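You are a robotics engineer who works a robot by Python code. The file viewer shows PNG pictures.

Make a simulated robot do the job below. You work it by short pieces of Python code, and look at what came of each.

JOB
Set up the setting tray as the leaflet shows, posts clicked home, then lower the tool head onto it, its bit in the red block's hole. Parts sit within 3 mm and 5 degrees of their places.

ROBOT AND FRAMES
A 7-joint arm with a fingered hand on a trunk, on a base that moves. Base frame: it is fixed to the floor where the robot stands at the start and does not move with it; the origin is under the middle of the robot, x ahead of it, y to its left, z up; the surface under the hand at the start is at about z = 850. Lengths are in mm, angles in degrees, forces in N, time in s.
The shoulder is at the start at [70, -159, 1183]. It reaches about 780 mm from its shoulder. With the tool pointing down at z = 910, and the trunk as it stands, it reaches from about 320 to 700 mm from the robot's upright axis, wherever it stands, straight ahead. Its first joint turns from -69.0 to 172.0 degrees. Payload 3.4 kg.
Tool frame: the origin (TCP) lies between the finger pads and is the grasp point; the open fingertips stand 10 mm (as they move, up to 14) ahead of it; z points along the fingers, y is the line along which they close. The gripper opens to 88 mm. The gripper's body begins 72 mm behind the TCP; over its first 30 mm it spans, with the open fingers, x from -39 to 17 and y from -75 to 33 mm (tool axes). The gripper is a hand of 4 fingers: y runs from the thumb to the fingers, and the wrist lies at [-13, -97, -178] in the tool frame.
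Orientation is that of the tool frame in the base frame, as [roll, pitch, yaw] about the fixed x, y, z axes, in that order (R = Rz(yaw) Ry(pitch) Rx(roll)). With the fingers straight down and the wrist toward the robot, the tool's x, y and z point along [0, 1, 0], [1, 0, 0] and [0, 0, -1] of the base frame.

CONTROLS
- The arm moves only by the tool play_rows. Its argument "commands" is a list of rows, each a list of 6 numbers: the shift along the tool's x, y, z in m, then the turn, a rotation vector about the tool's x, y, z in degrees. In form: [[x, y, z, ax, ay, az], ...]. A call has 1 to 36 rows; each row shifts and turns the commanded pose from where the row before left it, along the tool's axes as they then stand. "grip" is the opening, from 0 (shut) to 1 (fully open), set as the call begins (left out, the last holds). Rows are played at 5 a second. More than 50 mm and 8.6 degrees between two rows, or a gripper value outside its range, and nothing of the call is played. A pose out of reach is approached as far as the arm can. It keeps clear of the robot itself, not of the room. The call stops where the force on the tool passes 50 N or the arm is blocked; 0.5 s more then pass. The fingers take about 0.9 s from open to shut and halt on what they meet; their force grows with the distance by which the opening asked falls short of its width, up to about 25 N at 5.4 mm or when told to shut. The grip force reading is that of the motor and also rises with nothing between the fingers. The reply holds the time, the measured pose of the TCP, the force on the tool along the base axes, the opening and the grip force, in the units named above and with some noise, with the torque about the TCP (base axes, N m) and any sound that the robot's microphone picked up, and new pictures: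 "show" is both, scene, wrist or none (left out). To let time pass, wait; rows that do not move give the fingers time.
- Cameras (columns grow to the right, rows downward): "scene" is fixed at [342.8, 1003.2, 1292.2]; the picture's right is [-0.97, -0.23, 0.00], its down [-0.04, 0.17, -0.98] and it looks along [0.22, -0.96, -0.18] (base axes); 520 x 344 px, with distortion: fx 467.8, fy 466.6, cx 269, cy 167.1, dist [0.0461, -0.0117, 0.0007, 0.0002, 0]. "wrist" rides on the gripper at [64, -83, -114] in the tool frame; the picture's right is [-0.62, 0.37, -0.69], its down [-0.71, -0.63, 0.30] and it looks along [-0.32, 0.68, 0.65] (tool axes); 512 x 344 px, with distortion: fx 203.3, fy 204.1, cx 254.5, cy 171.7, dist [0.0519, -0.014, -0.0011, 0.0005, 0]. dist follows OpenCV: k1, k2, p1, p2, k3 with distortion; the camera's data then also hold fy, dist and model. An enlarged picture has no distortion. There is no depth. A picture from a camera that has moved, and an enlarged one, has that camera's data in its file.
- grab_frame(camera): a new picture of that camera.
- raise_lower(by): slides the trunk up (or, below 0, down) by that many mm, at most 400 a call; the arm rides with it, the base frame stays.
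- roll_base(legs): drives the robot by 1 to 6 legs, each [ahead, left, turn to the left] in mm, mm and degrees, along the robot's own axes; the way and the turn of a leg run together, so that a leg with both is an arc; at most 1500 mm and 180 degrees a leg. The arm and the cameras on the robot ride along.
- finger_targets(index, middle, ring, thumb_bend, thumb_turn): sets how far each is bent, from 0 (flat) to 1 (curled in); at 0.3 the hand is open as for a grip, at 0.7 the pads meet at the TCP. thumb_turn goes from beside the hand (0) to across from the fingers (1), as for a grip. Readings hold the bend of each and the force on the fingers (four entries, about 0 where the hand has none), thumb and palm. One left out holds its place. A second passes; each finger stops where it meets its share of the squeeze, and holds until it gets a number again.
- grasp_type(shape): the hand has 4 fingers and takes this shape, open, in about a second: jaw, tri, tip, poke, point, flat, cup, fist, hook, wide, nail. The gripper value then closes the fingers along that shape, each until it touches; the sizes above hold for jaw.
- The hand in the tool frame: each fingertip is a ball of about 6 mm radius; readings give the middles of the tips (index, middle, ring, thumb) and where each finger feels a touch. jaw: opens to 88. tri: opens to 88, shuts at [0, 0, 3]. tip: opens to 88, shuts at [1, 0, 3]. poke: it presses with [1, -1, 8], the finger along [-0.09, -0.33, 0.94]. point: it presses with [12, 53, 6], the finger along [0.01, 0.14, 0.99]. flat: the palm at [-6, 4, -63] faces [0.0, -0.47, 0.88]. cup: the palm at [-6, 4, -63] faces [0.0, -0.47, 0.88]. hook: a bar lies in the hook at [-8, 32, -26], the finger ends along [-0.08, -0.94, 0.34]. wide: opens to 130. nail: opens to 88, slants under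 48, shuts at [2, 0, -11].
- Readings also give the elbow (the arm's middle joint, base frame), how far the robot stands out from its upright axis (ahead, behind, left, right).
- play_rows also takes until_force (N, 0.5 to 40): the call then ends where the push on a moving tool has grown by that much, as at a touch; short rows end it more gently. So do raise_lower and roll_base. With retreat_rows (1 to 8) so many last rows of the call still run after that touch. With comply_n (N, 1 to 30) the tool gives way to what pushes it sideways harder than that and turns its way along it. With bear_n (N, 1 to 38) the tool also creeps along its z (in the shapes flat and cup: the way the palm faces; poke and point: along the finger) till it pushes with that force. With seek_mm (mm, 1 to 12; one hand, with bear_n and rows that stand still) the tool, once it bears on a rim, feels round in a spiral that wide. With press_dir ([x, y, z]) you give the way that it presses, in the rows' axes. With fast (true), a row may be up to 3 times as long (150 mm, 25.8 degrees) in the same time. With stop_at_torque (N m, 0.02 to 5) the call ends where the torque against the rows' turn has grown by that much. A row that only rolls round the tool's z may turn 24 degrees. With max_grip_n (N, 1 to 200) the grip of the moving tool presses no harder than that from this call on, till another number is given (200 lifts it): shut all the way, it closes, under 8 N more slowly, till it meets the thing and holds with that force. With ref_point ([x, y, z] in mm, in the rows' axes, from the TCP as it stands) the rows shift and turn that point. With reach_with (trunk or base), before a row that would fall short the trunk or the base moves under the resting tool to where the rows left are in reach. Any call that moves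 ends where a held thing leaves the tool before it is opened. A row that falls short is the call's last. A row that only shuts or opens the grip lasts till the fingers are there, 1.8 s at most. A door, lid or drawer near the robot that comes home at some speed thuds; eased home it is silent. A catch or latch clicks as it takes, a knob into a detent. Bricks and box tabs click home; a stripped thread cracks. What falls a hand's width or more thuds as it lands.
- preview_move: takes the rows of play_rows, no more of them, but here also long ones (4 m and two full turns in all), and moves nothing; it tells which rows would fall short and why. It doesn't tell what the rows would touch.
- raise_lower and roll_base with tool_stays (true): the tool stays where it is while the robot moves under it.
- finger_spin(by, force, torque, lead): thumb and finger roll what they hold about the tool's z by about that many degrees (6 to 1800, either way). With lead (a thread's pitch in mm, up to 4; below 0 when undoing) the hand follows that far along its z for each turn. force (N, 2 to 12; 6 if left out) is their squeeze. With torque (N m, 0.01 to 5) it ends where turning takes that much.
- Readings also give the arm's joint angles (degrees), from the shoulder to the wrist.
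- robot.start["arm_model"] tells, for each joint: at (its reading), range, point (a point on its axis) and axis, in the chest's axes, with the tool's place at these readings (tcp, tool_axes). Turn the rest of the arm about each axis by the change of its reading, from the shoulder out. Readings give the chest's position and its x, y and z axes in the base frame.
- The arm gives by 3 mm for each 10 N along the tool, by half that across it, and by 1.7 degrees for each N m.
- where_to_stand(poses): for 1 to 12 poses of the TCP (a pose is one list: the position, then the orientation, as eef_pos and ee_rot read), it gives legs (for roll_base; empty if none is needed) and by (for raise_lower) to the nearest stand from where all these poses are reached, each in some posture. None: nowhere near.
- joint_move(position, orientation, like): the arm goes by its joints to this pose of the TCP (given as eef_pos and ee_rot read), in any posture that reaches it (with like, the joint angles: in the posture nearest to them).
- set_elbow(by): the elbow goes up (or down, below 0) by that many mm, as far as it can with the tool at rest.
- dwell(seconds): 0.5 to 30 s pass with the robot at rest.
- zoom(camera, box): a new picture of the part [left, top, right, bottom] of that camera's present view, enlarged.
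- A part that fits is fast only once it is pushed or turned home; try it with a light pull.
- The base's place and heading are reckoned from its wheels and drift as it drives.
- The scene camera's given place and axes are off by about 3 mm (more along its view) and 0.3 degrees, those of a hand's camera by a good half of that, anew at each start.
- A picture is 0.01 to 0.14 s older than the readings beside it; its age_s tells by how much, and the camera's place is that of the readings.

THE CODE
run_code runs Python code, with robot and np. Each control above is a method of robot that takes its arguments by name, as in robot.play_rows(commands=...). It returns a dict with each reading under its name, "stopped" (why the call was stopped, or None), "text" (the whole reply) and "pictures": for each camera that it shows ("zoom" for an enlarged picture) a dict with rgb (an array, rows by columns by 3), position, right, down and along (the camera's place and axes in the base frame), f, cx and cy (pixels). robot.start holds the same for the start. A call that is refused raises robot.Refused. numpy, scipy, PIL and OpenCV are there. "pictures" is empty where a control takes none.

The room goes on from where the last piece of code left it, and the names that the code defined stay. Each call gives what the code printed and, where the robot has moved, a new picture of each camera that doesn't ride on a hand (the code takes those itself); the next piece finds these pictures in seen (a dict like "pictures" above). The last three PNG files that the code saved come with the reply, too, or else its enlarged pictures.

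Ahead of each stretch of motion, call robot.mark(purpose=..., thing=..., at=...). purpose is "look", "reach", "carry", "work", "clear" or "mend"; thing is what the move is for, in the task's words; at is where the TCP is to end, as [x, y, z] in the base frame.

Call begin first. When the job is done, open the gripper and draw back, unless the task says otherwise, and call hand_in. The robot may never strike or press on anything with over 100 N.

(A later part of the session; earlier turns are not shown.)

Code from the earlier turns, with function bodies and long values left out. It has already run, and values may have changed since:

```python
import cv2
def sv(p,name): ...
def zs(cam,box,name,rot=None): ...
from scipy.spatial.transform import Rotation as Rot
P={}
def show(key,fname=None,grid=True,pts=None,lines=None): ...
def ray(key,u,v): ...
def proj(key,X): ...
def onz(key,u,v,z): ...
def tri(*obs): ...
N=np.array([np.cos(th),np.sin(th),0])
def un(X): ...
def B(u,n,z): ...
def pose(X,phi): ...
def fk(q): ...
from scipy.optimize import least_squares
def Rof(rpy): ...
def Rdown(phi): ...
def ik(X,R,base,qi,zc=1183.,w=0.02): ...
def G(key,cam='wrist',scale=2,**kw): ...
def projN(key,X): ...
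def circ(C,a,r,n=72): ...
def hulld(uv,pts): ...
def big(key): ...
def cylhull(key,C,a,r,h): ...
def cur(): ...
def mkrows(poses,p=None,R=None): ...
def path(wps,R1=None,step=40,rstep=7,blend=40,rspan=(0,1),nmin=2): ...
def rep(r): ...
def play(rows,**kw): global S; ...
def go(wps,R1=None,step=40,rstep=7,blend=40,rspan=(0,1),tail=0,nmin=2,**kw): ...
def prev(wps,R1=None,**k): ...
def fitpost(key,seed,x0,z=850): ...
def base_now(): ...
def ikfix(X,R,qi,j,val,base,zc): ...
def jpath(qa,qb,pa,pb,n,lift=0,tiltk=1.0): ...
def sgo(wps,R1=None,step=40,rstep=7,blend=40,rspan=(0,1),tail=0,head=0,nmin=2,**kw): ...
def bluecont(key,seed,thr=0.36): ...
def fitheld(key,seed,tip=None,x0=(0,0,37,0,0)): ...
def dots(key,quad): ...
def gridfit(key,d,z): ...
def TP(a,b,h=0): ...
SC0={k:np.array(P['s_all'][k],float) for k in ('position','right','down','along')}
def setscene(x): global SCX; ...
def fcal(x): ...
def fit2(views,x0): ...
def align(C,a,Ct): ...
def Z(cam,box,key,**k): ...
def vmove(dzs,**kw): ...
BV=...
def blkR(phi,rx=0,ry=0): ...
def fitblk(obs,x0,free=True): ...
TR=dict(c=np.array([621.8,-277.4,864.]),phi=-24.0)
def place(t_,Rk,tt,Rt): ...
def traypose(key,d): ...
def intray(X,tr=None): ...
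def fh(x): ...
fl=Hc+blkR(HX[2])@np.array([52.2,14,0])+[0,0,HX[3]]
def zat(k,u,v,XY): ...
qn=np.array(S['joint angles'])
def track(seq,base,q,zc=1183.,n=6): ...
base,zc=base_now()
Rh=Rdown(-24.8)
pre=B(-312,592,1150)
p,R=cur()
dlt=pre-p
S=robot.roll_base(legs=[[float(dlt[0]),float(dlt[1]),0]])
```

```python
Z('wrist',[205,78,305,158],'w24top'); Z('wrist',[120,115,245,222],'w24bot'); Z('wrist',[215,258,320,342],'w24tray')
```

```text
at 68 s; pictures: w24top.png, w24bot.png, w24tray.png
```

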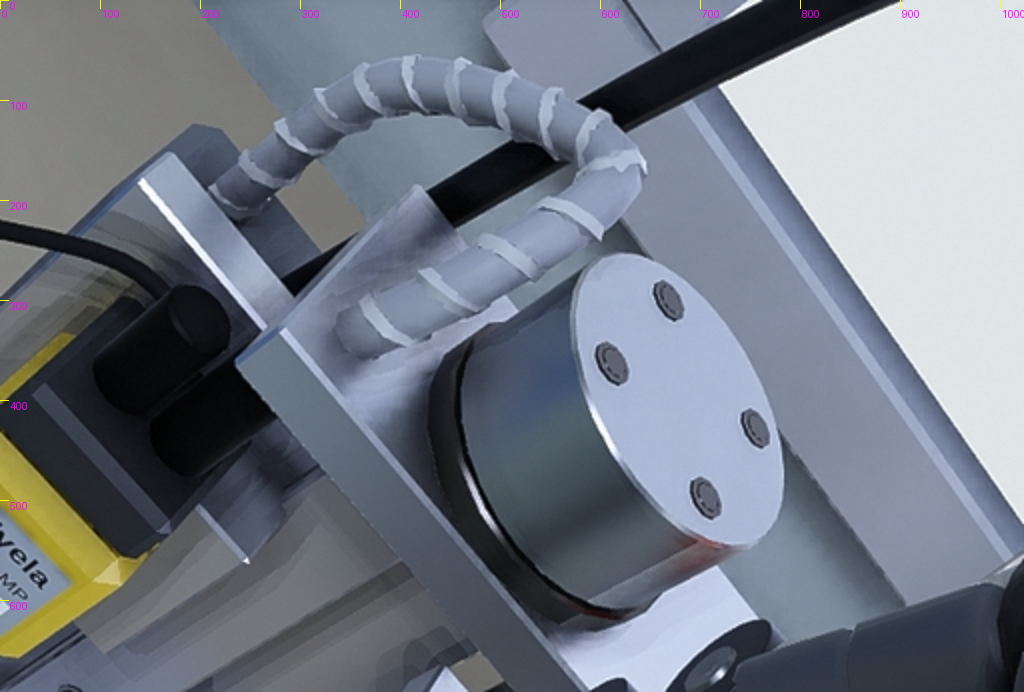

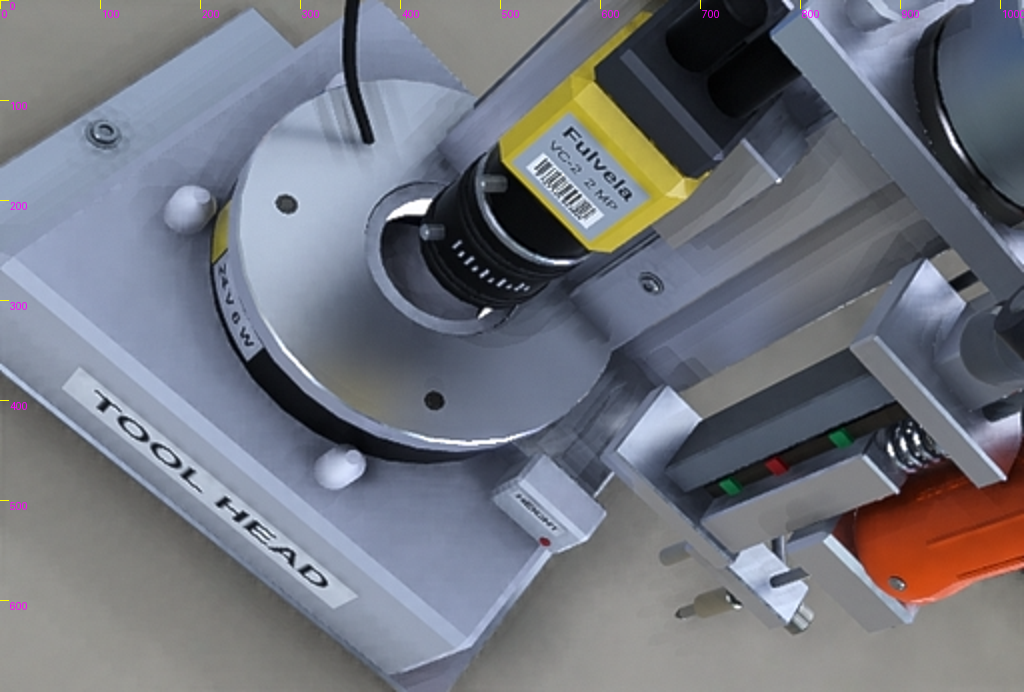

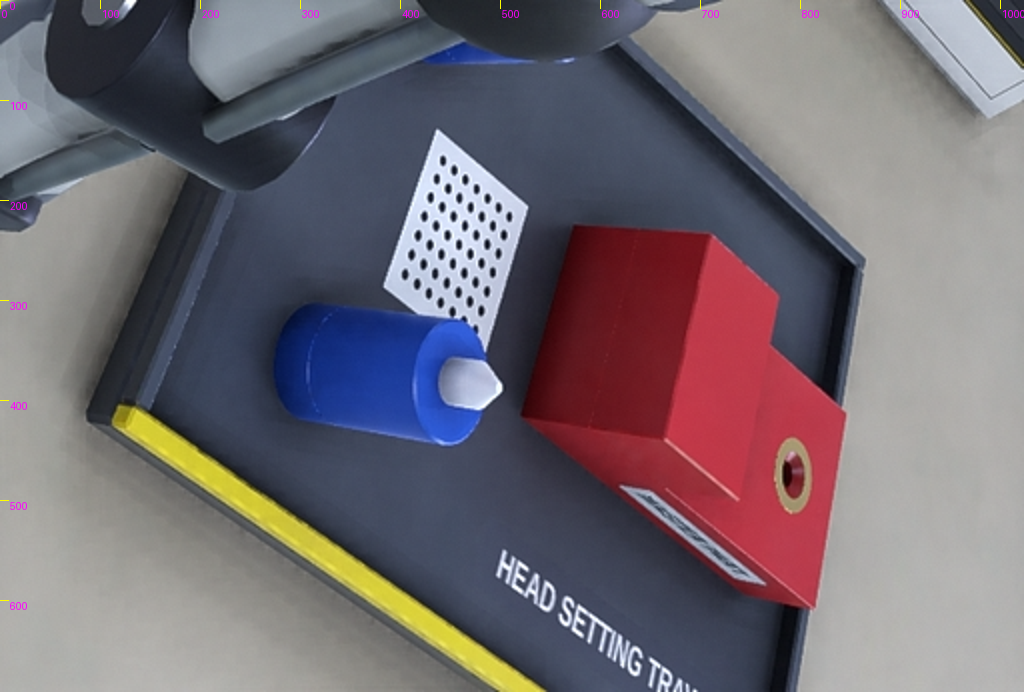

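```python
TM=dict(sqFL=(-22.1,22.1,0),sqNL=(-22.1,-22.1,0),sqFR=(22.1,22.1,0),sqNR=(22.1,-22.1,0),tipN=(-37.5,-47.8,67),tipF=(-37.5,47.8,67))
for k,v in BV.items(): TM[k]=(v[0]+43.8,v[1],v[2])
tobs=[('w24tray','sqFL',437,129),('w24tray','sqNL',384,287),('w24tray','sqFR',528,206),('w24tray','tipN',501,387),('w24tray','botLF',523,415),('w24tray','botLB',574,225),('w24tray','hiLB',711,234),('w24tray','hiLF',666,438),('w24tray','hiF',738,500),('w24tray','hiB',779,295),('w24tray','lowRF',815,609),('w24tray','lowRB',846,413),('w24tray','hole',793,475),
('s23','sqFL',299,394),('s23','sqFR',391,357),('s23','tipN',472,217),('s23','tipF',192,158),('s23','botLF',572,371),('s23','hiLB',424,165),('s23','hiLF',575,195),('s23','hiF',645,169),('s23','hiB',493,140),('s23','lowRF',789,198),('s23','botRF',788,283),('s23','hole',675,199),
('w23t','sqFL',513,153),('w23t','sqNL',285,409),('w23t','sqNR',538,586),('w23t','sqFR',737,327),('w23t','tipN',157,484),('w23t','botLB',855,378),('w23t','hiLB',1006,348),('w23z','botLF',481,417),('w23z','hiB',659,353),('w23z','hiF',594,464),('w23z','lowRF',685,552)]
hobs=dict(fA=[('w24top',612,363),('sh_top',460,174)],fB=[('w24top',668,300),('sh_top',396,162)],fC=[('w24top',755,428),('sh_top',483,152)],fD=[('w24top',706,498),('sh_top',547,162)],
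 plNL=[('w24top',283,329),('sh_top',396,335)],plFL=[('w24top',416,185),('sh_top',243,309)],sc1=[('w24bot',286,204),('sh_bot',350,307)],sc2=[('w24bot',434,401),('sh_bot',600,249)],
 led=[('w24bot',545,542),('sh_bot',762,278)],pin1=[('w24bot',203,196),('sh_bot',319,391)],pin2=[('w24bot',356,460),('sh_bot',653,327)],
 bit=[('w24bot',679,615),('w14bit',458,428),('w10bit',250,455)],osc=[('w24bot',898,583),('sh_top',849,657),('w23h',201,376)],ls1=[('w24bot',425,232),('sh_bot',428,158)],ls2=[('w24bot',487,183),('sh_bot',423,23)],
 collar=[('sh_bot',849,205),('w14bit',627,190),('w10bit',272,35)])
def grp(k): return 's' if k.startswith('s') else k[:3]
groups=['s','w24','w23','w14','w10']; names=list(hobs)
cen={g:next(P[k]['position'] for k in P if grp(k)==g) for g in groups}
def res_ray(k,u,v,X,x):
    o,d=RC[(k,u,v)]; i=groups.index(grp(k)); c=x[6*i:6*i+6]
    o=o+c[:3]; d=Rot.from_rotvec(np.radians(c[3:])).apply(d)
    if grp(k)!='w24':
        Rz=Rot.from_euler('z',x[32],degrees=True); piv=np.array([700,-150,0]); o=Rz.apply(o-piv)+piv+[x[30],x[31],0]; d=Rz.apply(d)
    w=X-o; w=w-d*(w@d); return np.array([w@P[k]['right'],w@P[k]['down']])/0.35
RC={(k,u,v):ray(k,u,v) for k,_,u,v in tobs}; RC.update({o:ray(*o) for L in hobs.values() for o in L})
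def fba(x):
    e=[]; c=x[33:36]; Rt=blkR(x[36])
    for k,n,u,v in tobs: e.append(res_ray(k,u,v,c+Rt@np.array(TM[n]),x))
    for i,n in enumerate(names):
        for o in hobs[n]: e.append(res_ray(*o,x[37+3*i:40+3*i],x))
    e+= [x[0:3]/2,x[3:6]/0.15,x[6:9]/0.5,x[9:12]/0.1]+[x[6*i:6*i+3]/1.2 for i in (2,3,4)]+[x[6*i+3:6*i+6]/0.2 for i in (2,3,4)]+[x[30:32]/10,x[32:33]/1.5]
    return np.concatenate(e)
x0=np.r_[np.zeros(33),TR['c'],TR['phi'],np.concatenate([tri(*hobs[n])[0] for n in names])]
s=least_squares(fba,x0); x=s.x; print('rms',s.fun.std(),abs(s.fun).max()); print(np.round(x[:30].reshape(5,6),2).tolist()); print('odo',np.round(x[30:33],2).tolist(),'tray',np.round(x[33:37],2).tolist())
HW={n:x[37+3*i:40+3*i] for i,n in enumerate(names)}
for n in names: print(n,HW[n])
BA=x.copy()
```

```text
rms 0.743257557433286 2.18754842415658
[[-0.2, 0.83, -2.24, -0.08, 0.19, 0.02], [0.0, 0.02, 0.24, -0.06, -0.07, -0.0], [0.48, 0.13, 0.46, -0.05, -0.09, -0.01], [-0.11, -0.31, -0.5, -0.04, 0.06, -0.03], [-0.31, -0.23, -0.52, -0.05, 0.06, -0.0]]
odo [-0.8, -7.89, -0.13] tray [619.91, -285.95, 862.43, -24.42]
fA [ 804.8  -11.5 1126.3]
fB [ 825.7  -23.1 1126.5]
fC [ 813.5  -43.9 1126.5]
fD [ 792.5  -32.1 1126.6]
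plNL [ 805.    24.9 1095.8]
plFL [ 851.5    4.2 1095.7]
sc1 [813.3  67.8 932.5]
sc2 [776.   18.2 932.5]
led [756.4 -30.6 910.9]
pin1 [813.3  83.8 919. ]
pin2 [759.   28.9 919.1]
bit [ 760.9 -101.7  871.2]
osc [743.3 -93.  997.5]
ls1 [806.8  40.5 958.5]
ls2 [807.8  39.1 989.2]
collar [ 761.  -101.4  906.1]
at 68 s; pictures: none, as the robot has not moved
```

```python
def rebase_scene(x):
    global SC0,SCX
    p=P['s23']; Rz=Rot.from_euler('z',x[32],degrees=True); piv=np.array([700,-150,0]); Rc=Rot.from_rotvec(np.radians(x[3:6]))
    new={'position':Rz.apply(p['position']+x[:3]-piv)+piv+[x[30],x[31],0]}
    for a in ('right','down','along'): new[a]=Rz.apply(Rc.apply(p[a]))
    SC0=new; setscene(np.zeros(6))
rebase_scene(BA)
TR=dict(c=BA[33:36].copy(),phi=BA[36]); fl=np.mean([HW[k] for k in ('fA','fB','fC','fD')],0); hphi=-24.2
Z('scene',[150,70,290,170],'s24')
Z('wrist',[255,45,430,170],'w24c')
p,R=cur(); show('s24',pts=[p+R@np.array(t) for t in S['fingertips']]+[fl])
```

```text
at 68 s; pictures: w24c.png, s24.png
```

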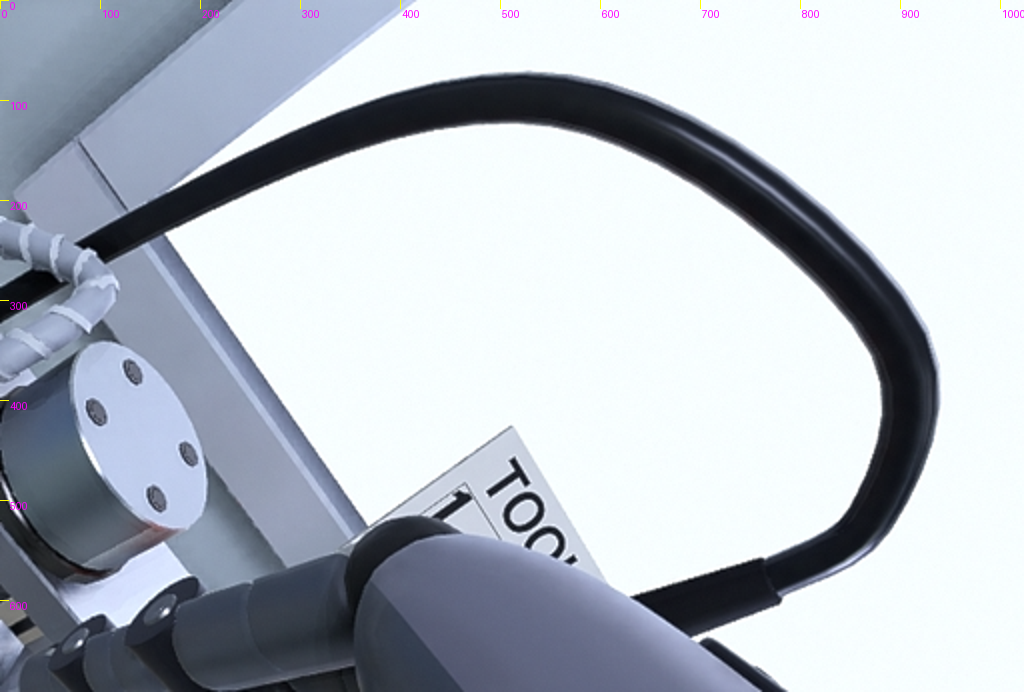

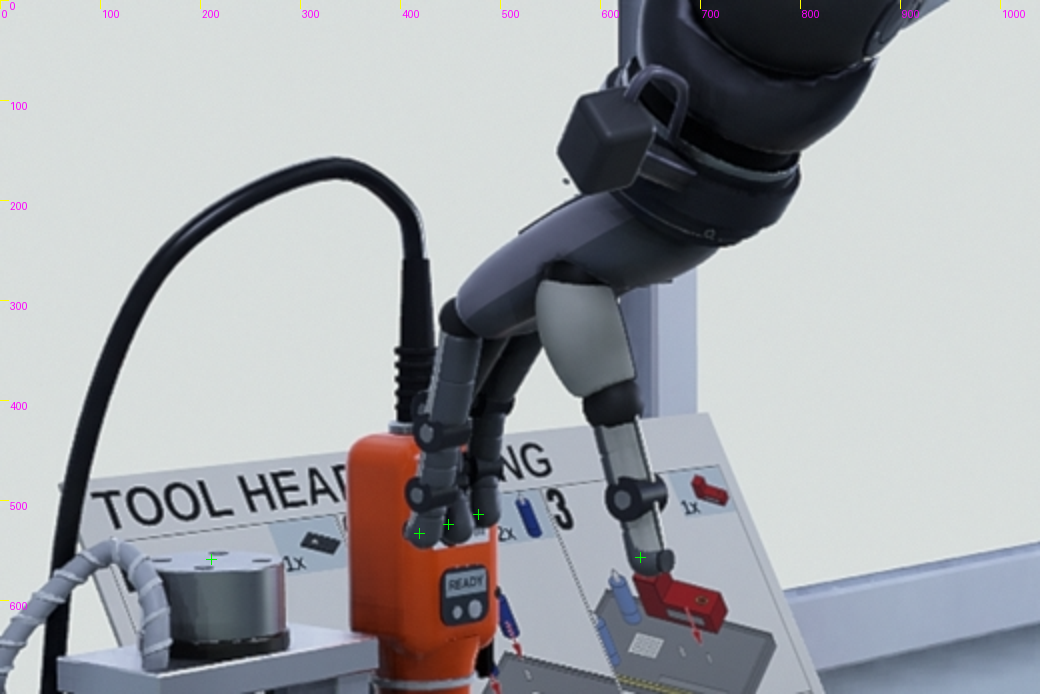

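```python
cw=np.array([(100,243),(200,192),(300,146),(400,112),(520,97),(620,116),(700,160),(800,235),(880,320),(909,390),(897,470),(858,540),(775,580)],float)
cs=np.array([(55,620),(68,510),(90,410),(120,335),(155,272),(200,225),(260,187),(335,167),(380,185),(410,220),(415,262)],float)
def dens(c,n=400):
    t=np.r_[0,np.cumsum(np.linalg.norm(np.diff(c,axis=0),axis=1))]; from scipy.interpolate import CubicSpline
    return CubicSpline(t,c)(np.linspace(0,t[-1],n))
csd=dens(cs); cab=[]
for u,v in cw:
    best=min(((tri(('w24c',u,v),('s24',a,b))) for a,b in csd),key=lambda r:r[1][0]+(0 if -25<(Rdown(hphi).T@(r[0]-fl))[1]<45 else 50))
    cab.append(best[0]); print(Rdown(hphi).T@(best[0]-fl),best[1])
p,R=cur()
def onplane(key,u,v,xt):
    o,d=ray(key,u,v); ot=R.T@(o-p); dt=R.T@d; return ot+dt*(xt-ot[0])/dt[0]
for u,v in [(412,400),(432,335),(440,310),(457,295),(480,262),(520,228),(580,196),(612,70),(640,20)]:
    print((u,v),onplane('s24',u,v,8),onplane('s24',u,v,-5))
```

```text
[36.7 33.9 -1.2] [0.11, 0.11]
[ 32.7  30.9 -29.7] [0.07, 0.07]
[ 29.   23.5 -55.6] [0.1, 0.1]
[ 24.4  14.7 -77.1] [0.05, 0.05]
[ 15.3   8.4 -96.6] [0.04, 0.04]
[   3.7    4.8 -109. ] [0.02, 0.02]
[ -11.4    7.6 -116.1] [0.03, 0.03]
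[ -34.5   12.  -124.1] [0.06, 0.06]
[ -63.5   25.1 -128.9] [0.01, 0.01]
[ -52.6  -23.7 -130. ] [0.07, 0.07]
[ -68.6  -20.  -123.8] [0.06, 0.06]
[ -82.7  -15.9 -113.9] [0.08, 0.08]
[-85.3 -15.9 -99.3] [0.05, 0.05]
(412, 400) [  8.   45.1 -40. ] [ -5.   58.7 -38.1]
(432, 335) [  8.   35.6 -61.2] [ -5.   49.  -59.7]
(440, 310) [  8.   31.8 -69.3] [ -5.   45.2 -67.9]
(457, 295) [  8.   24.1 -74.4] [ -5.   37.4 -73.1]
(480, 262) [  8.   13.8 -85.1] [ -5.   26.9 -84. ]
(520, 228) [  8.   -3.6 -96.2] [ -5.    9.1 -95.3]
(580, 196) [   8.   -28.9 -106.7] [  -5.   -16.6 -106. ]
(612, 70) [   8.   -42.2 -144.1] [  -5.   -30.2 -144.1]
(640, 20) [   8.   -53.5 -158.6] [  -5.   -41.6 -158.8]
at 68 s; pictures: none, as the robot has not moved
```

```python
from scipy.interpolate import PchipInterpolator
Rh=Rdown(hphi)
def hp(y,z,th,x=2.): return fl+Rh@np.array([x,y,-z]), Rh@Rot.from_euler('x',-th,degrees=True).as_matrix()
print('tool z tipped',hp(0,0,15)[1][:,2]@N)
p,R=cur(); c0=Rh.T@(p-fl); print(c0)
K=np.array([[c0[1],-c0[2],0,c0[0]],[-135,19,5,c0[0]*.6+.8],[-105,13,11,2],[-72,8,15,2],[-42,6,15,2],[-20,4,14,2],[-9,-2,9,2],[-3,-8,4,2],[0,-12,1,2],[0,-13.5,0,2]])
ps=[hp(*k) for k in K[1:]]
cabl=dens(np.array([(33,25,-30),(29,17,-56),(24,10,-77),(15,3,-97),(2,-3,-111),(-12,-6,-119),(-35,-8,-126),(-58,-11,-130),(-80,-13,-116),(-87,-14,-95),(-87,-14,-40)],float),200)@Rh.T+fl
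back=np.array([(x,y,z) for x in (14,5,-10,-28) for y,z in [(60,-12),(55,-40),(42,-61),(36,-70),(27,-76),(17,-86),(2,-97),(-17,-107),(-26,-130),(-28,-145),(-40,-160)]],float)
for (X,Rr),k in zip(ps,K[1:]):
    bw=back@Rr.T+X; dc=np.linalg.norm(bw[:,None]-cabl[None],axis=2).min()-4
    tp=(np.array([[5,49,2],[-9,50,3],[-23,50,0],[0,-50,1]])@Rr.T+X-fl); rr=np.linalg.norm(tp[:,:2],axis=1)-24; df=np.hypot(np.maximum(rr,0),np.maximum(tp[:,2],0)).min()-6.5
    print(k,'cable',round(dc,1),'flange',round(df,1))
rows=mkrows(ps)+[[0]*6]*2
t=robot.preview_move(commands=rows)['text']; print(t)
```

```text
tool z tipped 0.25881904510252085
[   0.4 -149.7  -21.7]
[-135.   19.    5.    1.] cable 82.1 flange 58.1
[-105.   13.   11.    2.] cable 65.4 flange 30.8
[-72.   8.  15.   2.] cable 37.5 flange 11.5
[-42.   6.  15.   2.] cable 14.4 flange 9.5
[-20.   4.  14.   2.] cable 5.7 flange 8.0
[-9. -2.  9.  2.] cable 4.2 flange 10.2
[-3. -8.  4.  2.] cable 3.0 flange 16.0
[  0. -12.   1.   2.] cable 3.7 flange 19.0
[  0.  -13.5   0.    2. ] cable 3.2 flange 19.0
every row is in reach
fingertips at the last pose, as now bent (base frame): [[853.0, -40.0, 1111.0], [847.0, -53.0, 1111.0], [842.0, -66.0, 1114.0], [766.0, -6.0, 1111.0]]
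at 68 s; pictures: scene
```

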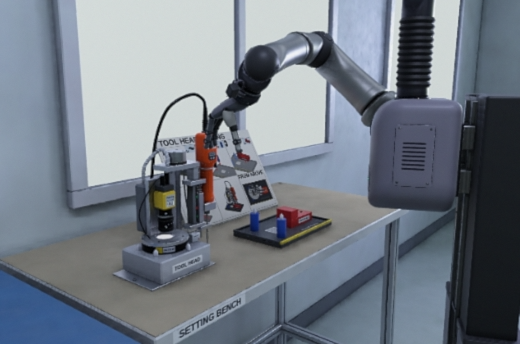

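```python
robot.mark(purpose='reach',thing='tool head',at=[float(v) for v in ps[-1][0]])
play(rows,grip=1.0)
r=G('w25'); Z('wrist',[160,130,320,280],'w25z'); Z('scene',[135,80,255,190],'s25')
```

```text
t 71.0 stopped None pos [808.6, -24.2, 1111.9] un [-309.4  747.5 1111.9] rot [179.8, 0.1, 65.6] 
 F [1.1, 0.2, 0.0] T [-0.04, 0.0, 0.03] w 82.5 gf 0.0 ff [0.0, 0.1, 0.0, 0.0, 0.0, 0.0] 
 tips [[5.1, 49.3, 2.1], [-9.5, 49.5, 3.0], [-23.2, 49.9, 0.3], [0.1, -50.1, 0.4]] 
 q [123.8, 20.4, 63.6, 87.6, 84.5, 76.2, -91.8] elbow [529.0, -220.0, 1327.8]
  > mean force: [0.27, 0.11, -0.15]
  > joints allow a turn about the tool's z of: [70.0, -60.0]
at 71 s; pictures: scene, w25.png, w25z.png, s25.png
```

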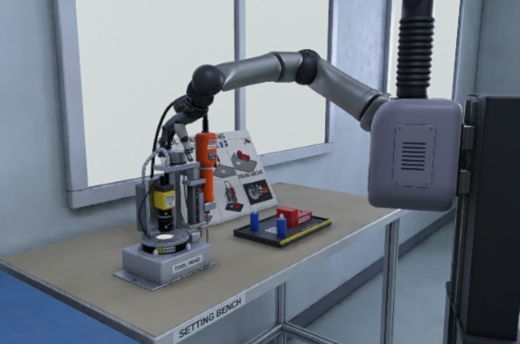

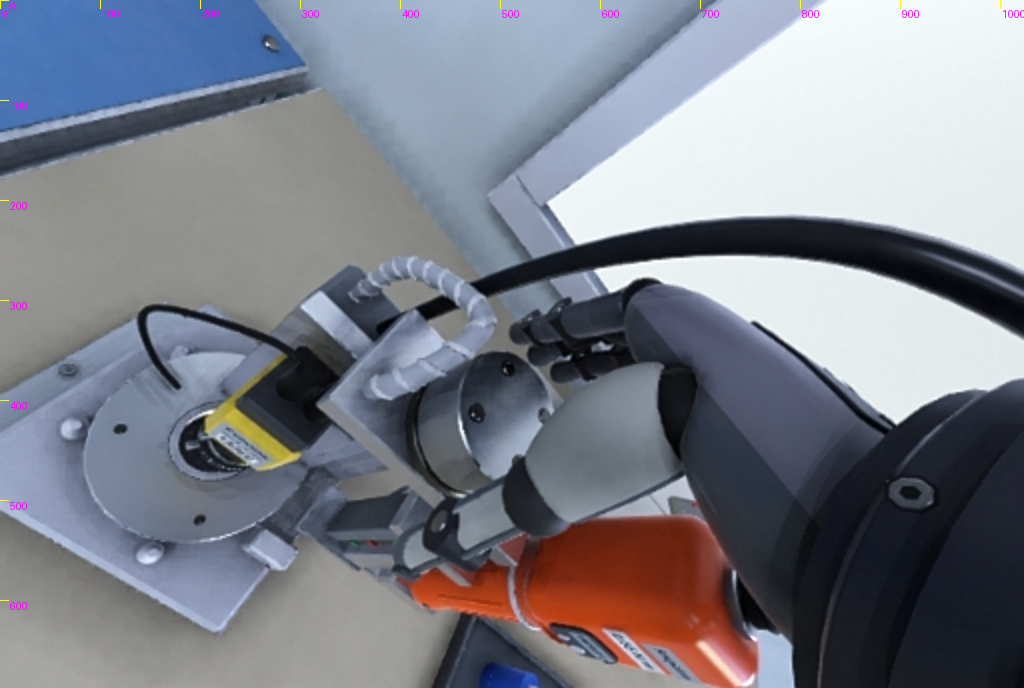

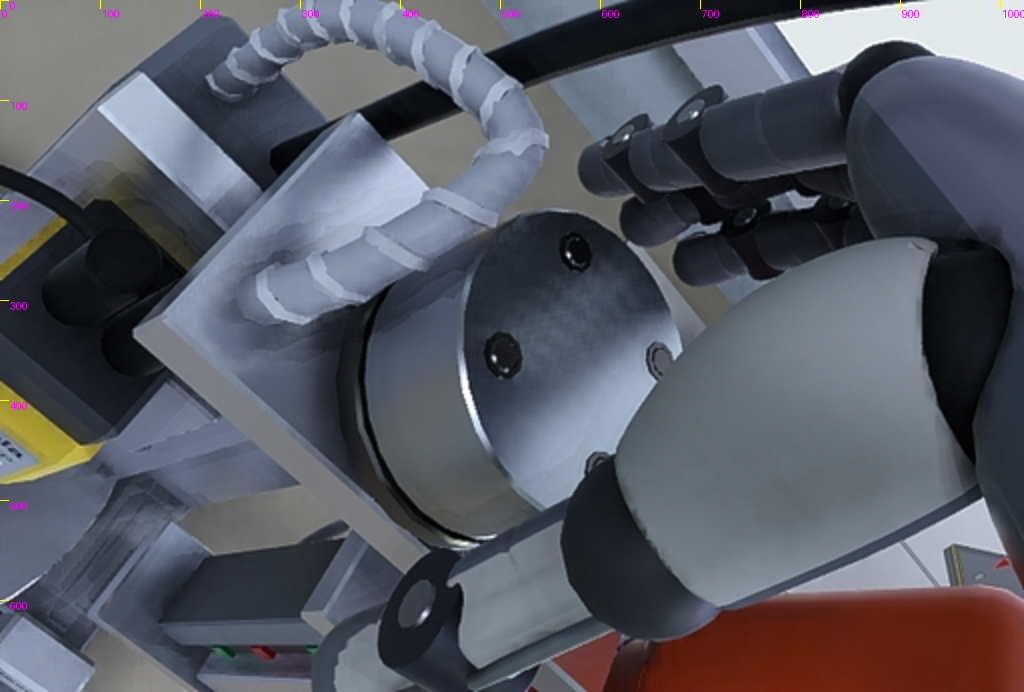

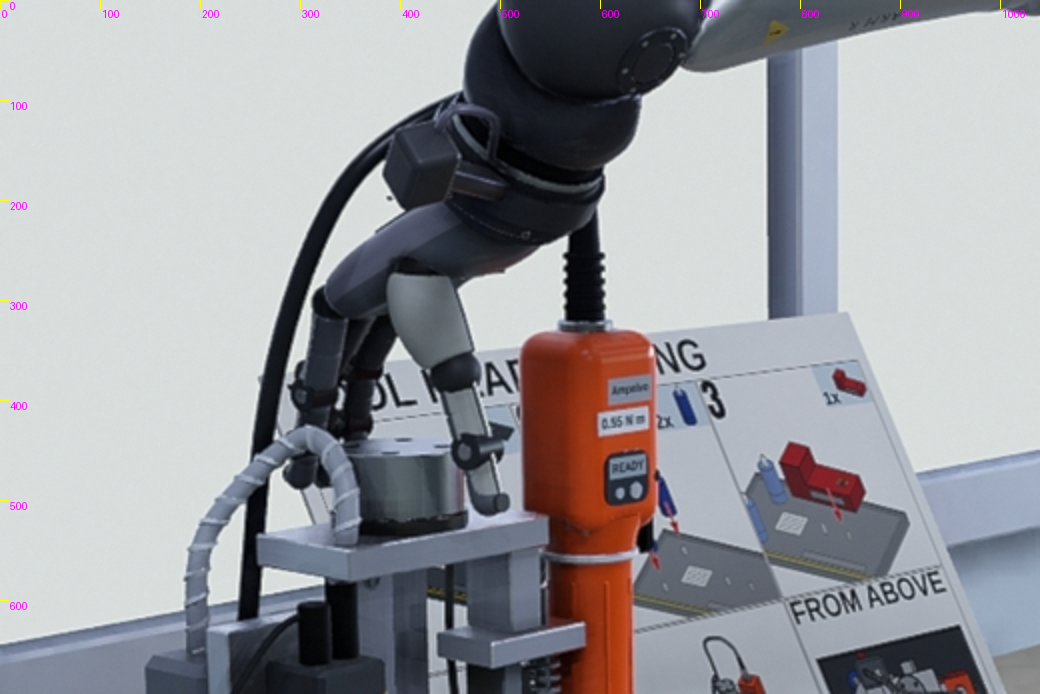

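```python
Rk0=blkR(hphi); H0=HW['bit']-Rk0@np.array([139,0,0]); H0[2]=905.5
HM={n:Rk0.T@(HW[n]-H0) for n in names if not n.startswith('pin')}; HM['flange']=Rk0.T@(fl-H0); print(H0,HM)
def fithead(obs,x0):
    def f(x):
        Rk=blkR(*x[3:6]); e=[]
        for k,n,u,v,w in obs:
            o,d=ray(k,u,v); q=x[:3]+Rk@HM[n]-o; q-=d*(q@d); e+=[w*q@P[k]['right'],w*q@P[k]['down']]
        return np.array(e)
    s=least_squares(f,x0); print('head',np.round(s.x,2).tolist(),s.fun); return s.x[:3],blkR(*s.x[3:6])
Z('wrist',[35,170,165,295],'w25b')
ob=[('w25z','fA',503,355,1),('w25z','fB',574,251,1),('w25z','plNL',159,318,1),('w25z','plFL',358,114,1),('w25','sc1',120.5,429,.5),('w25','sc2',199.5,520,.5)]
t_,Rk=fithead(ob,list(H0)+[hphi,0,0]); p,R=cur(); print('flange in tool',R.T@(t_+Rk@HM['flange']-p))
```

```text
[817.9  25.1 905.5] {'fA': array([ 38.7,   3. , 220.8]), 'fB': array([ 40.8,  26.8, 221. ]), 'fC': array([ 64.8,  24.3, 221. ]), 'fD': array([ 62.6,   0.3, 221.1]), 'plNL': array([  5.5, -11.7, 190.3]), 'plFL': array([  5.3,  39.2, 190.2]), 'sc1': array([-37. , -21.7,  27. ]), 'sc2': array([ 23.5, -35.4,  27. ]), 'led': array([ 76. , -33.2,   5.4]), 'bit': array([139. ,  -0. , -34.3]), 'osc': array([138.3, -19.7,  92. ]), 'ls1': array([ -9.5, -16.5,  53. ]), 'ls2': array([ -8.6, -15. ,  83.7]), 'collar': array([138.7,  -0.1,   0.6]), 'flange': array([ 51.7,  13.6, 221. ])}
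head [817.07, 25.14, 905.61, -25.24, -0.23, -0.43] [-0.2 -0.   0.2  0.3  0.3 -0.1 -0.3 -0.3  0.1 -0.1 -0.1  0.2]
flange in tool [ -1.9   1.1 -15. ]
at 71 s; pictures: w25b.png
```

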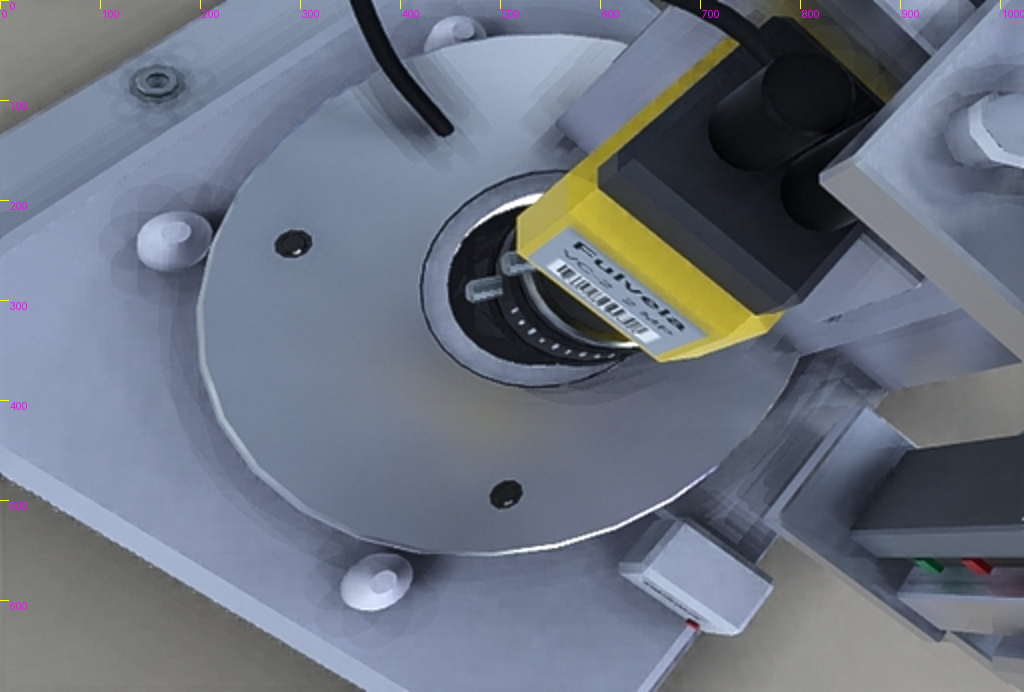

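```python
play([[0,0.001,0,0,0,0]]+[[0]*6]*6,grip=0.0,max_grip_n=200)
Z('wrist',[160,130,320,280],'w26z'); Z('scene',[135,120,225,190],'s26')
```

```text
t 73.2 stopped None pos [811.3, -26.8, 1113.9] un [-308.1  751.  1113.9] rot [179.8, 0.1, 65.6] 
 F [0.1, -0.3, 0.4] T [0.01, 0.01, 0.04] w 42.4 gf 24.6 ff [4.8, 2.2, 0.0, 0.0, 7.1, 0.1] 
 tips [[4.1, 25.5, 3.9], [-8.6, 24.6, 3.1], [-22.9, 21.3, 0.8], [-0.4, -31.4, 3.7]] 
 q [123.7, 20.4, 63.6, 87.3, 84.6, 76.1, -92.1] elbow [532.2, -223.2, 1325.3]
  > mean force: [0.22, 0.02, -0.06]
  > touch: [[4.6, 22.3, 4.0], [-9.0, 22.0, 2.9], -, [1.0, -26.9, 2.6]]
  > joints allow a turn about the tool's z of: [70.0, -60.0]
at 73 s; pictures: scene, w26z.png, s26.png
```

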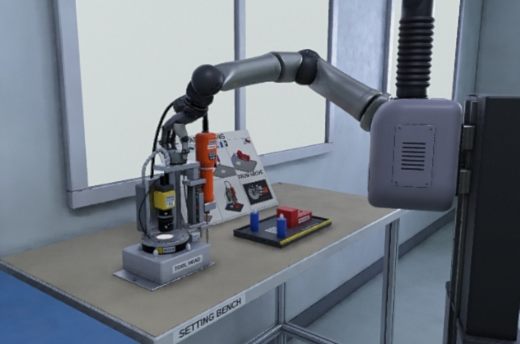

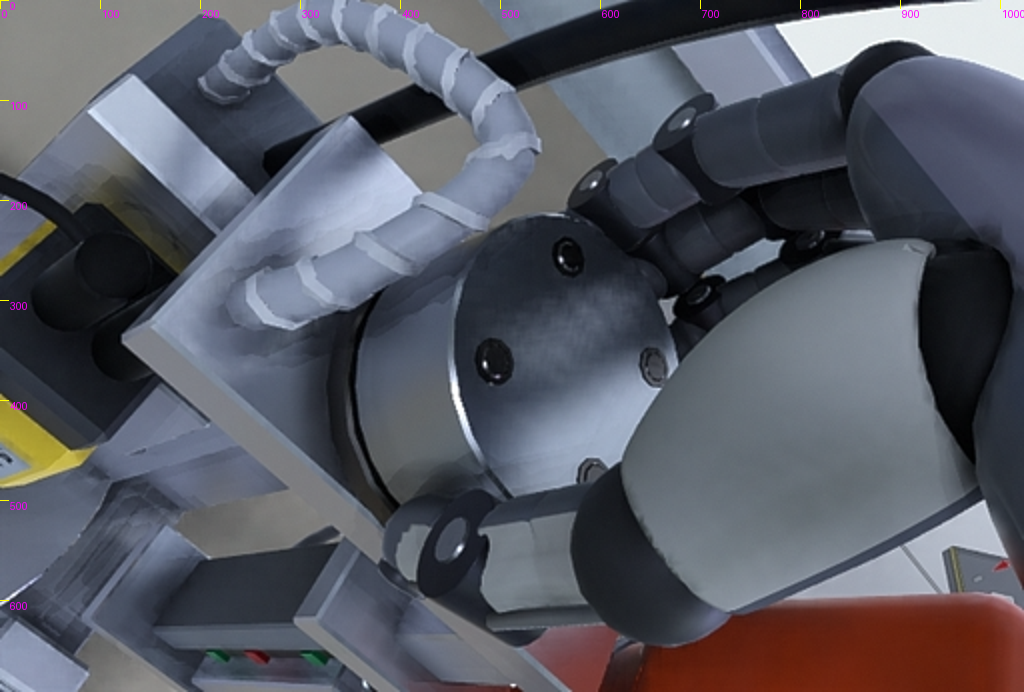

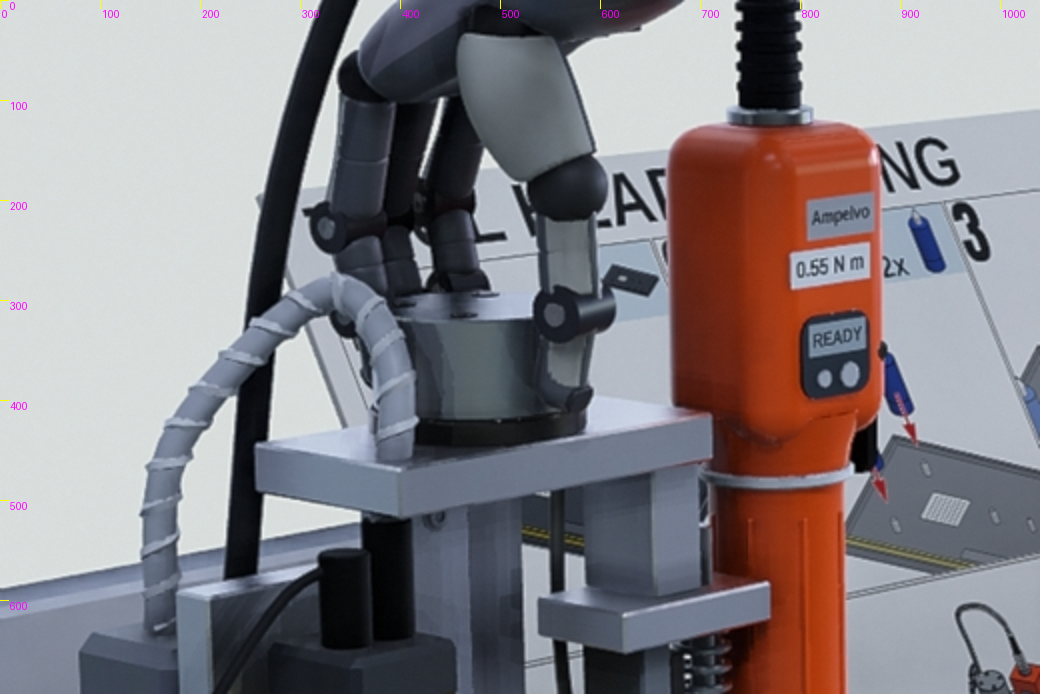

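```python
robot.mark(purpose='carry',thing='tool head',at=[float(v) for v in TP(47.6,13.6,259)])
vmove([0,0,2,5,8,11,13,13,13])
Z('wrist',[160,130,320,280],'w27z'); Z('wrist',[35,170,165,295],'w27b'); Z('scene',[110,130,250,280],'s27')
```

```text
t 75.1 stopped None pos [810.2, -25.8, 1119.5] un [-308.6  749.6 1119.5] rot [-180.0, 0.3, 65.8] 
 F [0.2, -0.6, -16.8] T [-0.02, -0.02, 0.02] w 32.2 gf 25.2 ff [14.7, 7.8, 0.1, 0.1, 21.6, 0.1] 
 tips [[4.1, 25.5, 3.9], [-10.2, 23.7, 4.5], [-24.2, 18.3, 0.2], [-0.8, -28.0, 3.1]] 
 q [124.5, 20.5, 64.1, 87.4, 85.4, 76.8, -92.7] elbow [530.4, -221.8, 1331.1]
  > mean force: [-0.41, 0.01, -17.01]
  > touch: [[5.2, 22.0, 3.8], [-8.4, 21.0, 4.1], -, [-0.2, -25.0, 2.7]]
  > joints allow a turn about the tool's z of: [70.0, -60.0]
at 75 s; pictures: scene, w27z.png, w27b.png, s27.png
```

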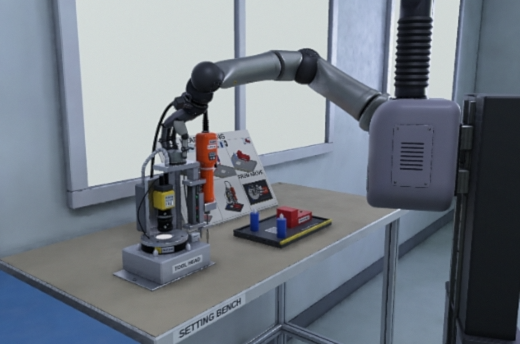

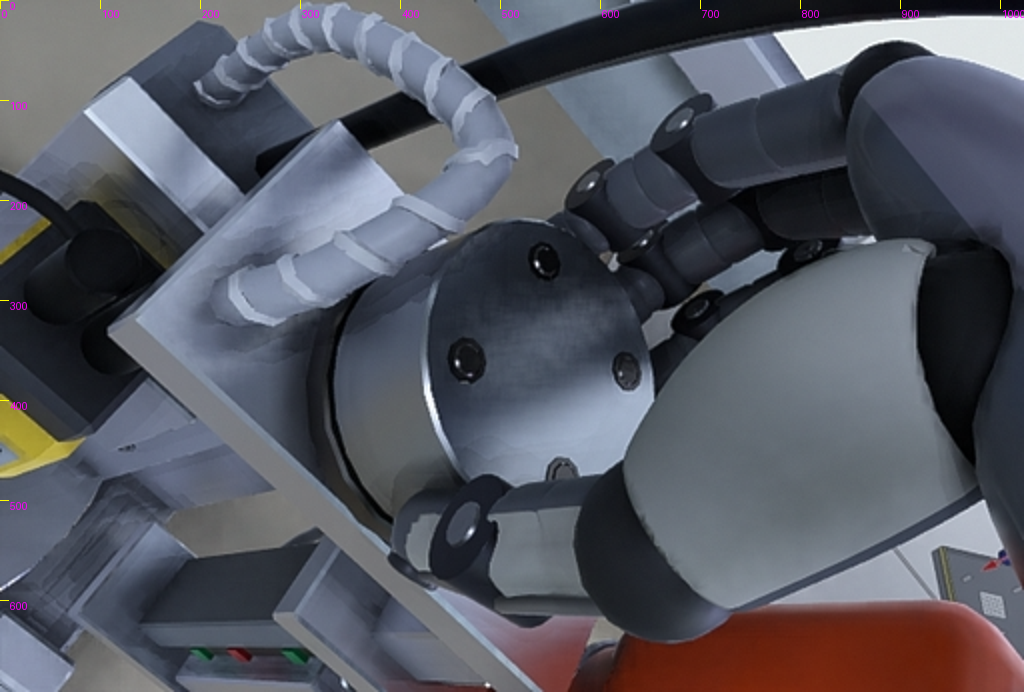

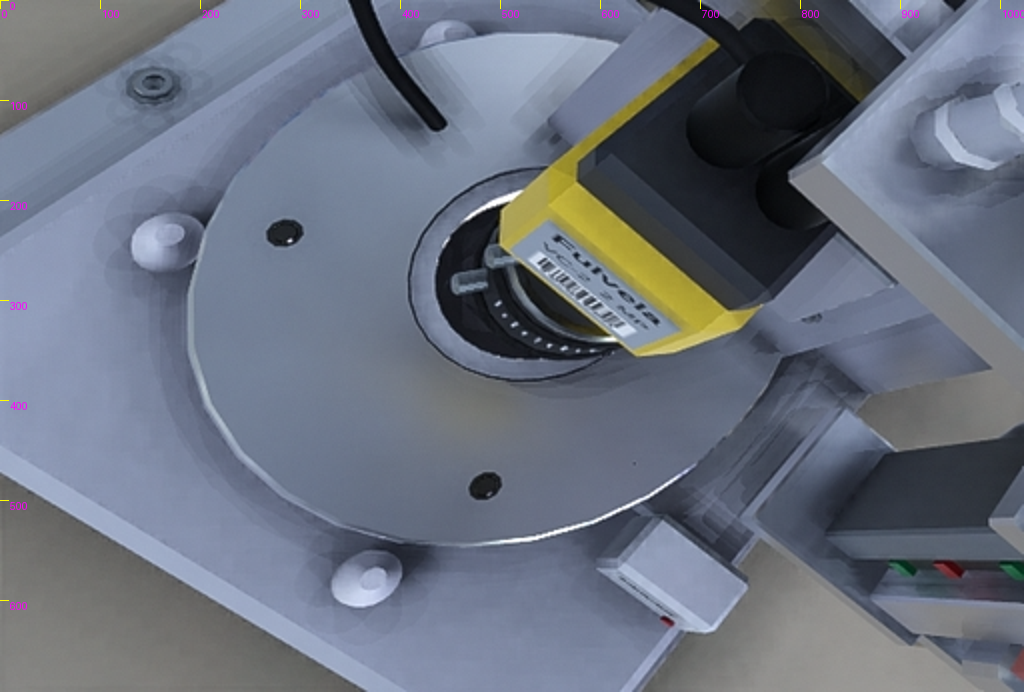

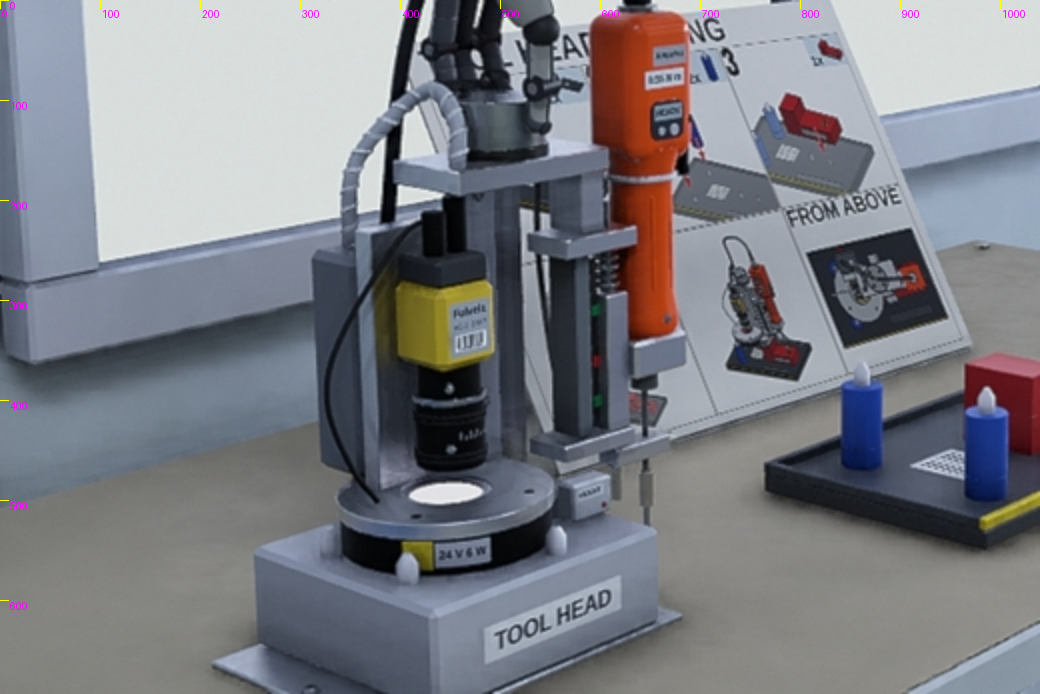

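```python
HM['sc1']=HM['sc1'].copy()
ob=[('w25z','fA',503,355,1),('w25z','fB',574,251,1),('w25z','plNL',159,318,1),('w25z','plFL',358,114,1),('w25b','sc1',293,243,1),('w25b','sc2',506,494,1),('w25b','led',692,624,.7)]
t0_,Rk0_=fithead(ob,list(H0)+[hphi,0,0])
ob=[('w27z','fA',466,359,1),('w27z','fB',544,260,1),('w27z','fC',627,371,1),('w27z','plNL',131,314,1),('w27z','plFL',339,121,1),('w27b','sc1',284,232,1),('w27b','sc2',485,486,1),('w27b','led',667,621,.7)]
t_,Rk=fithead(ob,list(H0)+[hphi,0,0]); p,R=cur(); print('flange in tool',R.T@(t_+Rk@HM['flange']-p))
import time; time.sleep(1.5)
r=robot.zoom(camera='wrist',box=[160,130,320,280]); a=r['pictures']['zoom']['rgb']; b=P['w27z']['rgb']
def shift(a,b,c,h=25):
    x,y=c; A=cv2.cvtColor(a,cv2.COLOR_RGB2GRAY).astype(np.float32); Bm=cv2.cvtColor(b,cv2.COLOR_RGB2GRAY).astype(np.float32)
    return cv2.phaseCorrelate(Bm[y-h:y+h,x-h:x+h],A[y-h:y+h,x-h:x+h])
print(shift(a,b,(233,180)),shift(a,b,(70,160)),r['pictures']['zoom']['position'],P['w27z']['position'])
```

```text
head [817.47, 25.39, 905.32, -24.76, -0.18, -0.25] [-0.1 -0.   0.1  0.2  0.5  0.2 -0.5 -0.3  0.2 -0.2 -0.1  0.1  0.1  0.2]
head [817.63, 26.53, 905.95, -26.27, -0.4, -0.3] [ 0.  -0.1  0.  -0.  -0.   0.3  0.5  0.3 -0.6 -0.4  0.2 -0.2 -0.1  0.
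  0.   0.3]
flange in tool [-0.3 -1.4 -7.6]
((-0.012483697641577862, 0.029338539842925115), 0.9891924678802491) ((0.10765708737266877, 0.008937303974580146), 1.0054917850494385) [ 760.7   67.3 1233.7] [ 760.7   67.3 1233.7]
at 75 s; pictures: 206_zoom.png
```

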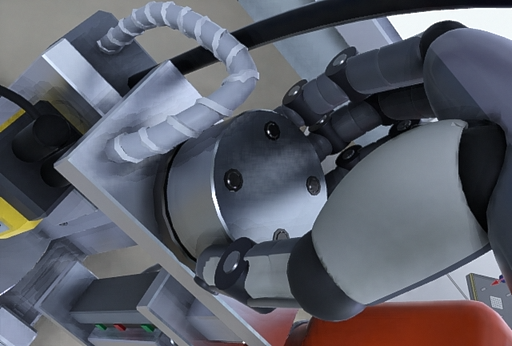

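```python
Z('scene',[130,135,230,202],'s27top'); Z('scene',[125,212,225,279],'s27bot')
for nm,k0,k1,cs_ in [('top','sh_top','s27top',[(420,60),(200,178),(210,320)]),('bot','sh_bot','s27bot',[(225,192),(368,130),(210,70),(420,75),(320,268),(160,215)])]:
    for c in cs_: print(nm,c,np.round(shift(P[k1]['rgb'],P[k0]['rgb'],c)[0],2))
print('px per mm',P['s27top']['f']/1130)
```

```text
top (420, 60) [0.1 0.4]
top (200, 178) [-5.  13.5]
top (210, 320) [-4.  -0.2]
bot (225, 192) [-7.3  0.2]
bot (368, 130) [-1.5  0.9]
bot (210, 70) [-4.2 -0.1]
bot (420, 75) [1.  1.1]
bot (320, 268) [ 0. -0.]
bot (160, 215) [0.  0.3]
px per mm 2.1400884955752213
at 75 s; pictures: s27top.png, s27bot.png
```

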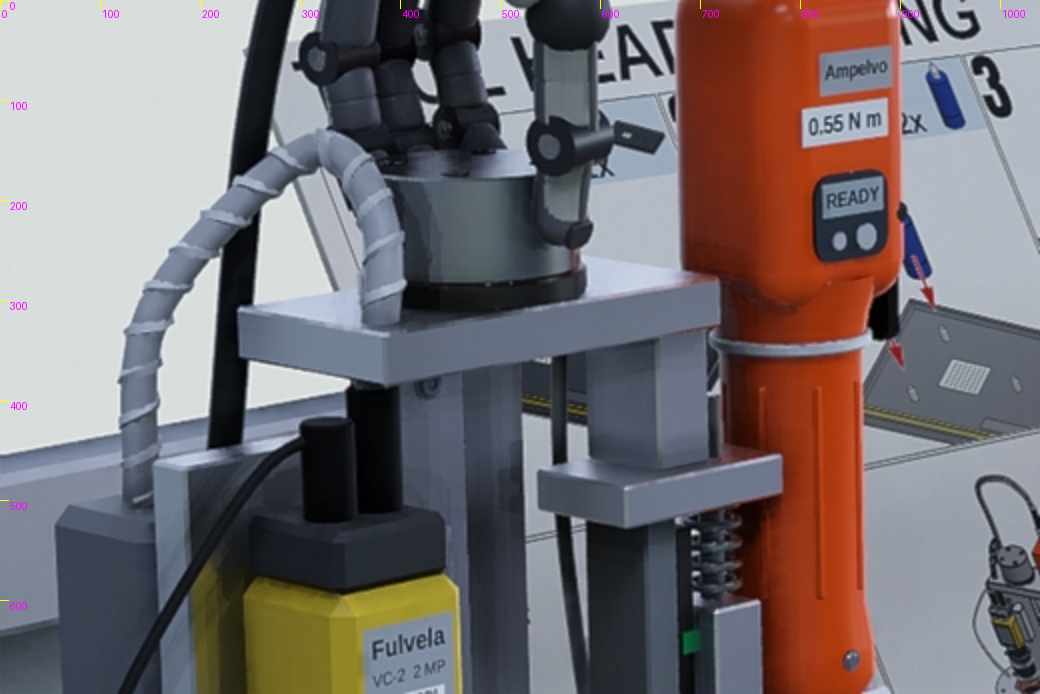

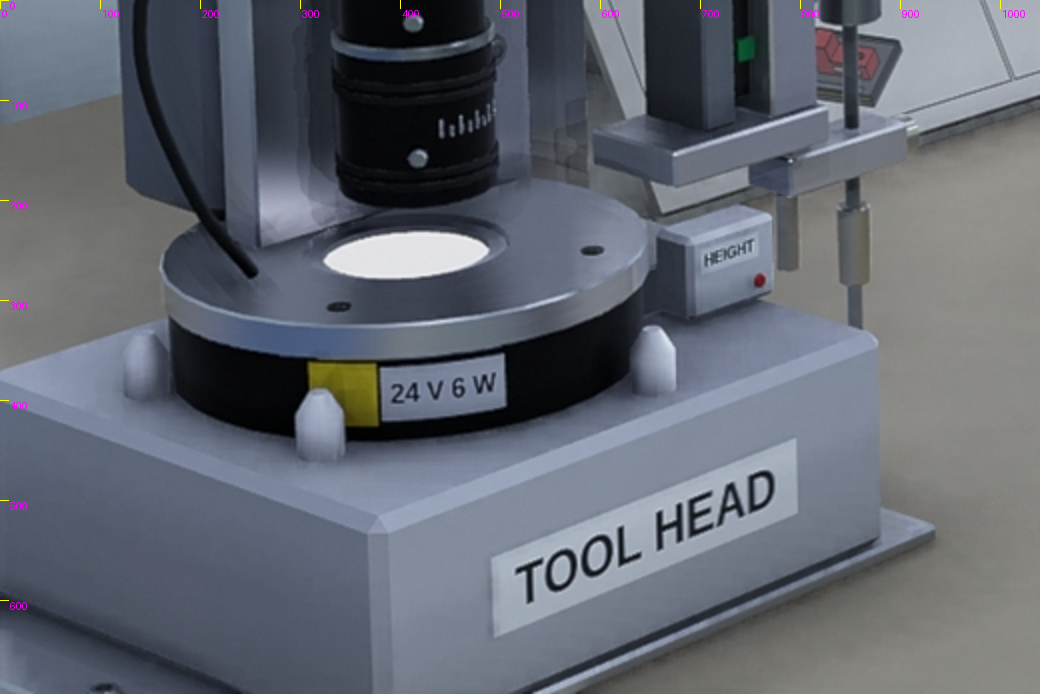

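```python
vmove([2,4,4,4,4,4,4])
Z('wrist',[160,130,320,280],'w28z'); Z('scene',[130,135,230,202],'s28top'); Z('scene',[125,212,225,279],'s28bot')
for nm,k0,k1,cs_ in [('top','s27top','s28top',[(420,60),(200,178),(283,100)]),('bot','s27bot','s28bot',[(225,192),(368,130),(210,70),(420,75)])]:
    for c in cs_: print(nm,c,np.round(np.array(shift(P[k1]['rgb'],P[k0]['rgb'],c)[0])/2.14,2))
```

```text
t 76.8 stopped None pos [809.5, -26.0, 1132.0] un [-308.1  749.  1132. ] rot [-180.0, 0.3, 65.8] 
 F [-3.7, -2.8, -1.6] T [-0.02, 0.04, 0.01] w 31.2 gf 24.9 ff [8.4, 4.1, 0.1, 0.0, 16.7, 0.1] 
 tips [[3.4, 24.8, 4.8], [-10.1, 22.3, 4.4], [-24.2, 18.3, 0.2], [-1.0, -27.9, 3.0]] 
 q [125.3, 20.4, 64.7, 86.3, 86.3, 77.7, -94.1] elbow [526.6, -221.3, 1330.8]
  > mean force: [-0.69, -0.55, -15.81]
  > touch: [[3.8, 22.1, 5.3], [-7.5, 18.6, 5.6], -, [-1.2, -26.6, 5.0]]
  > joints allow a turn about the tool's z of: [70.0, -60.0]
top (420, 60) [-1.8 -0.8]
top (200, 178) [-0.1  0.3]
top (283, 100) [-0.1 -0.5]
bot (225, 192) [-1.6  0.1]
bot (368, 130) [-0.7 -0.4]
bot (210, 70) [-1.8  0. ]
bot (420, 75) [-0.3 -0.5]
at 77 s; pictures: scene, w28z.png, s28top.png, s28bot.png
```

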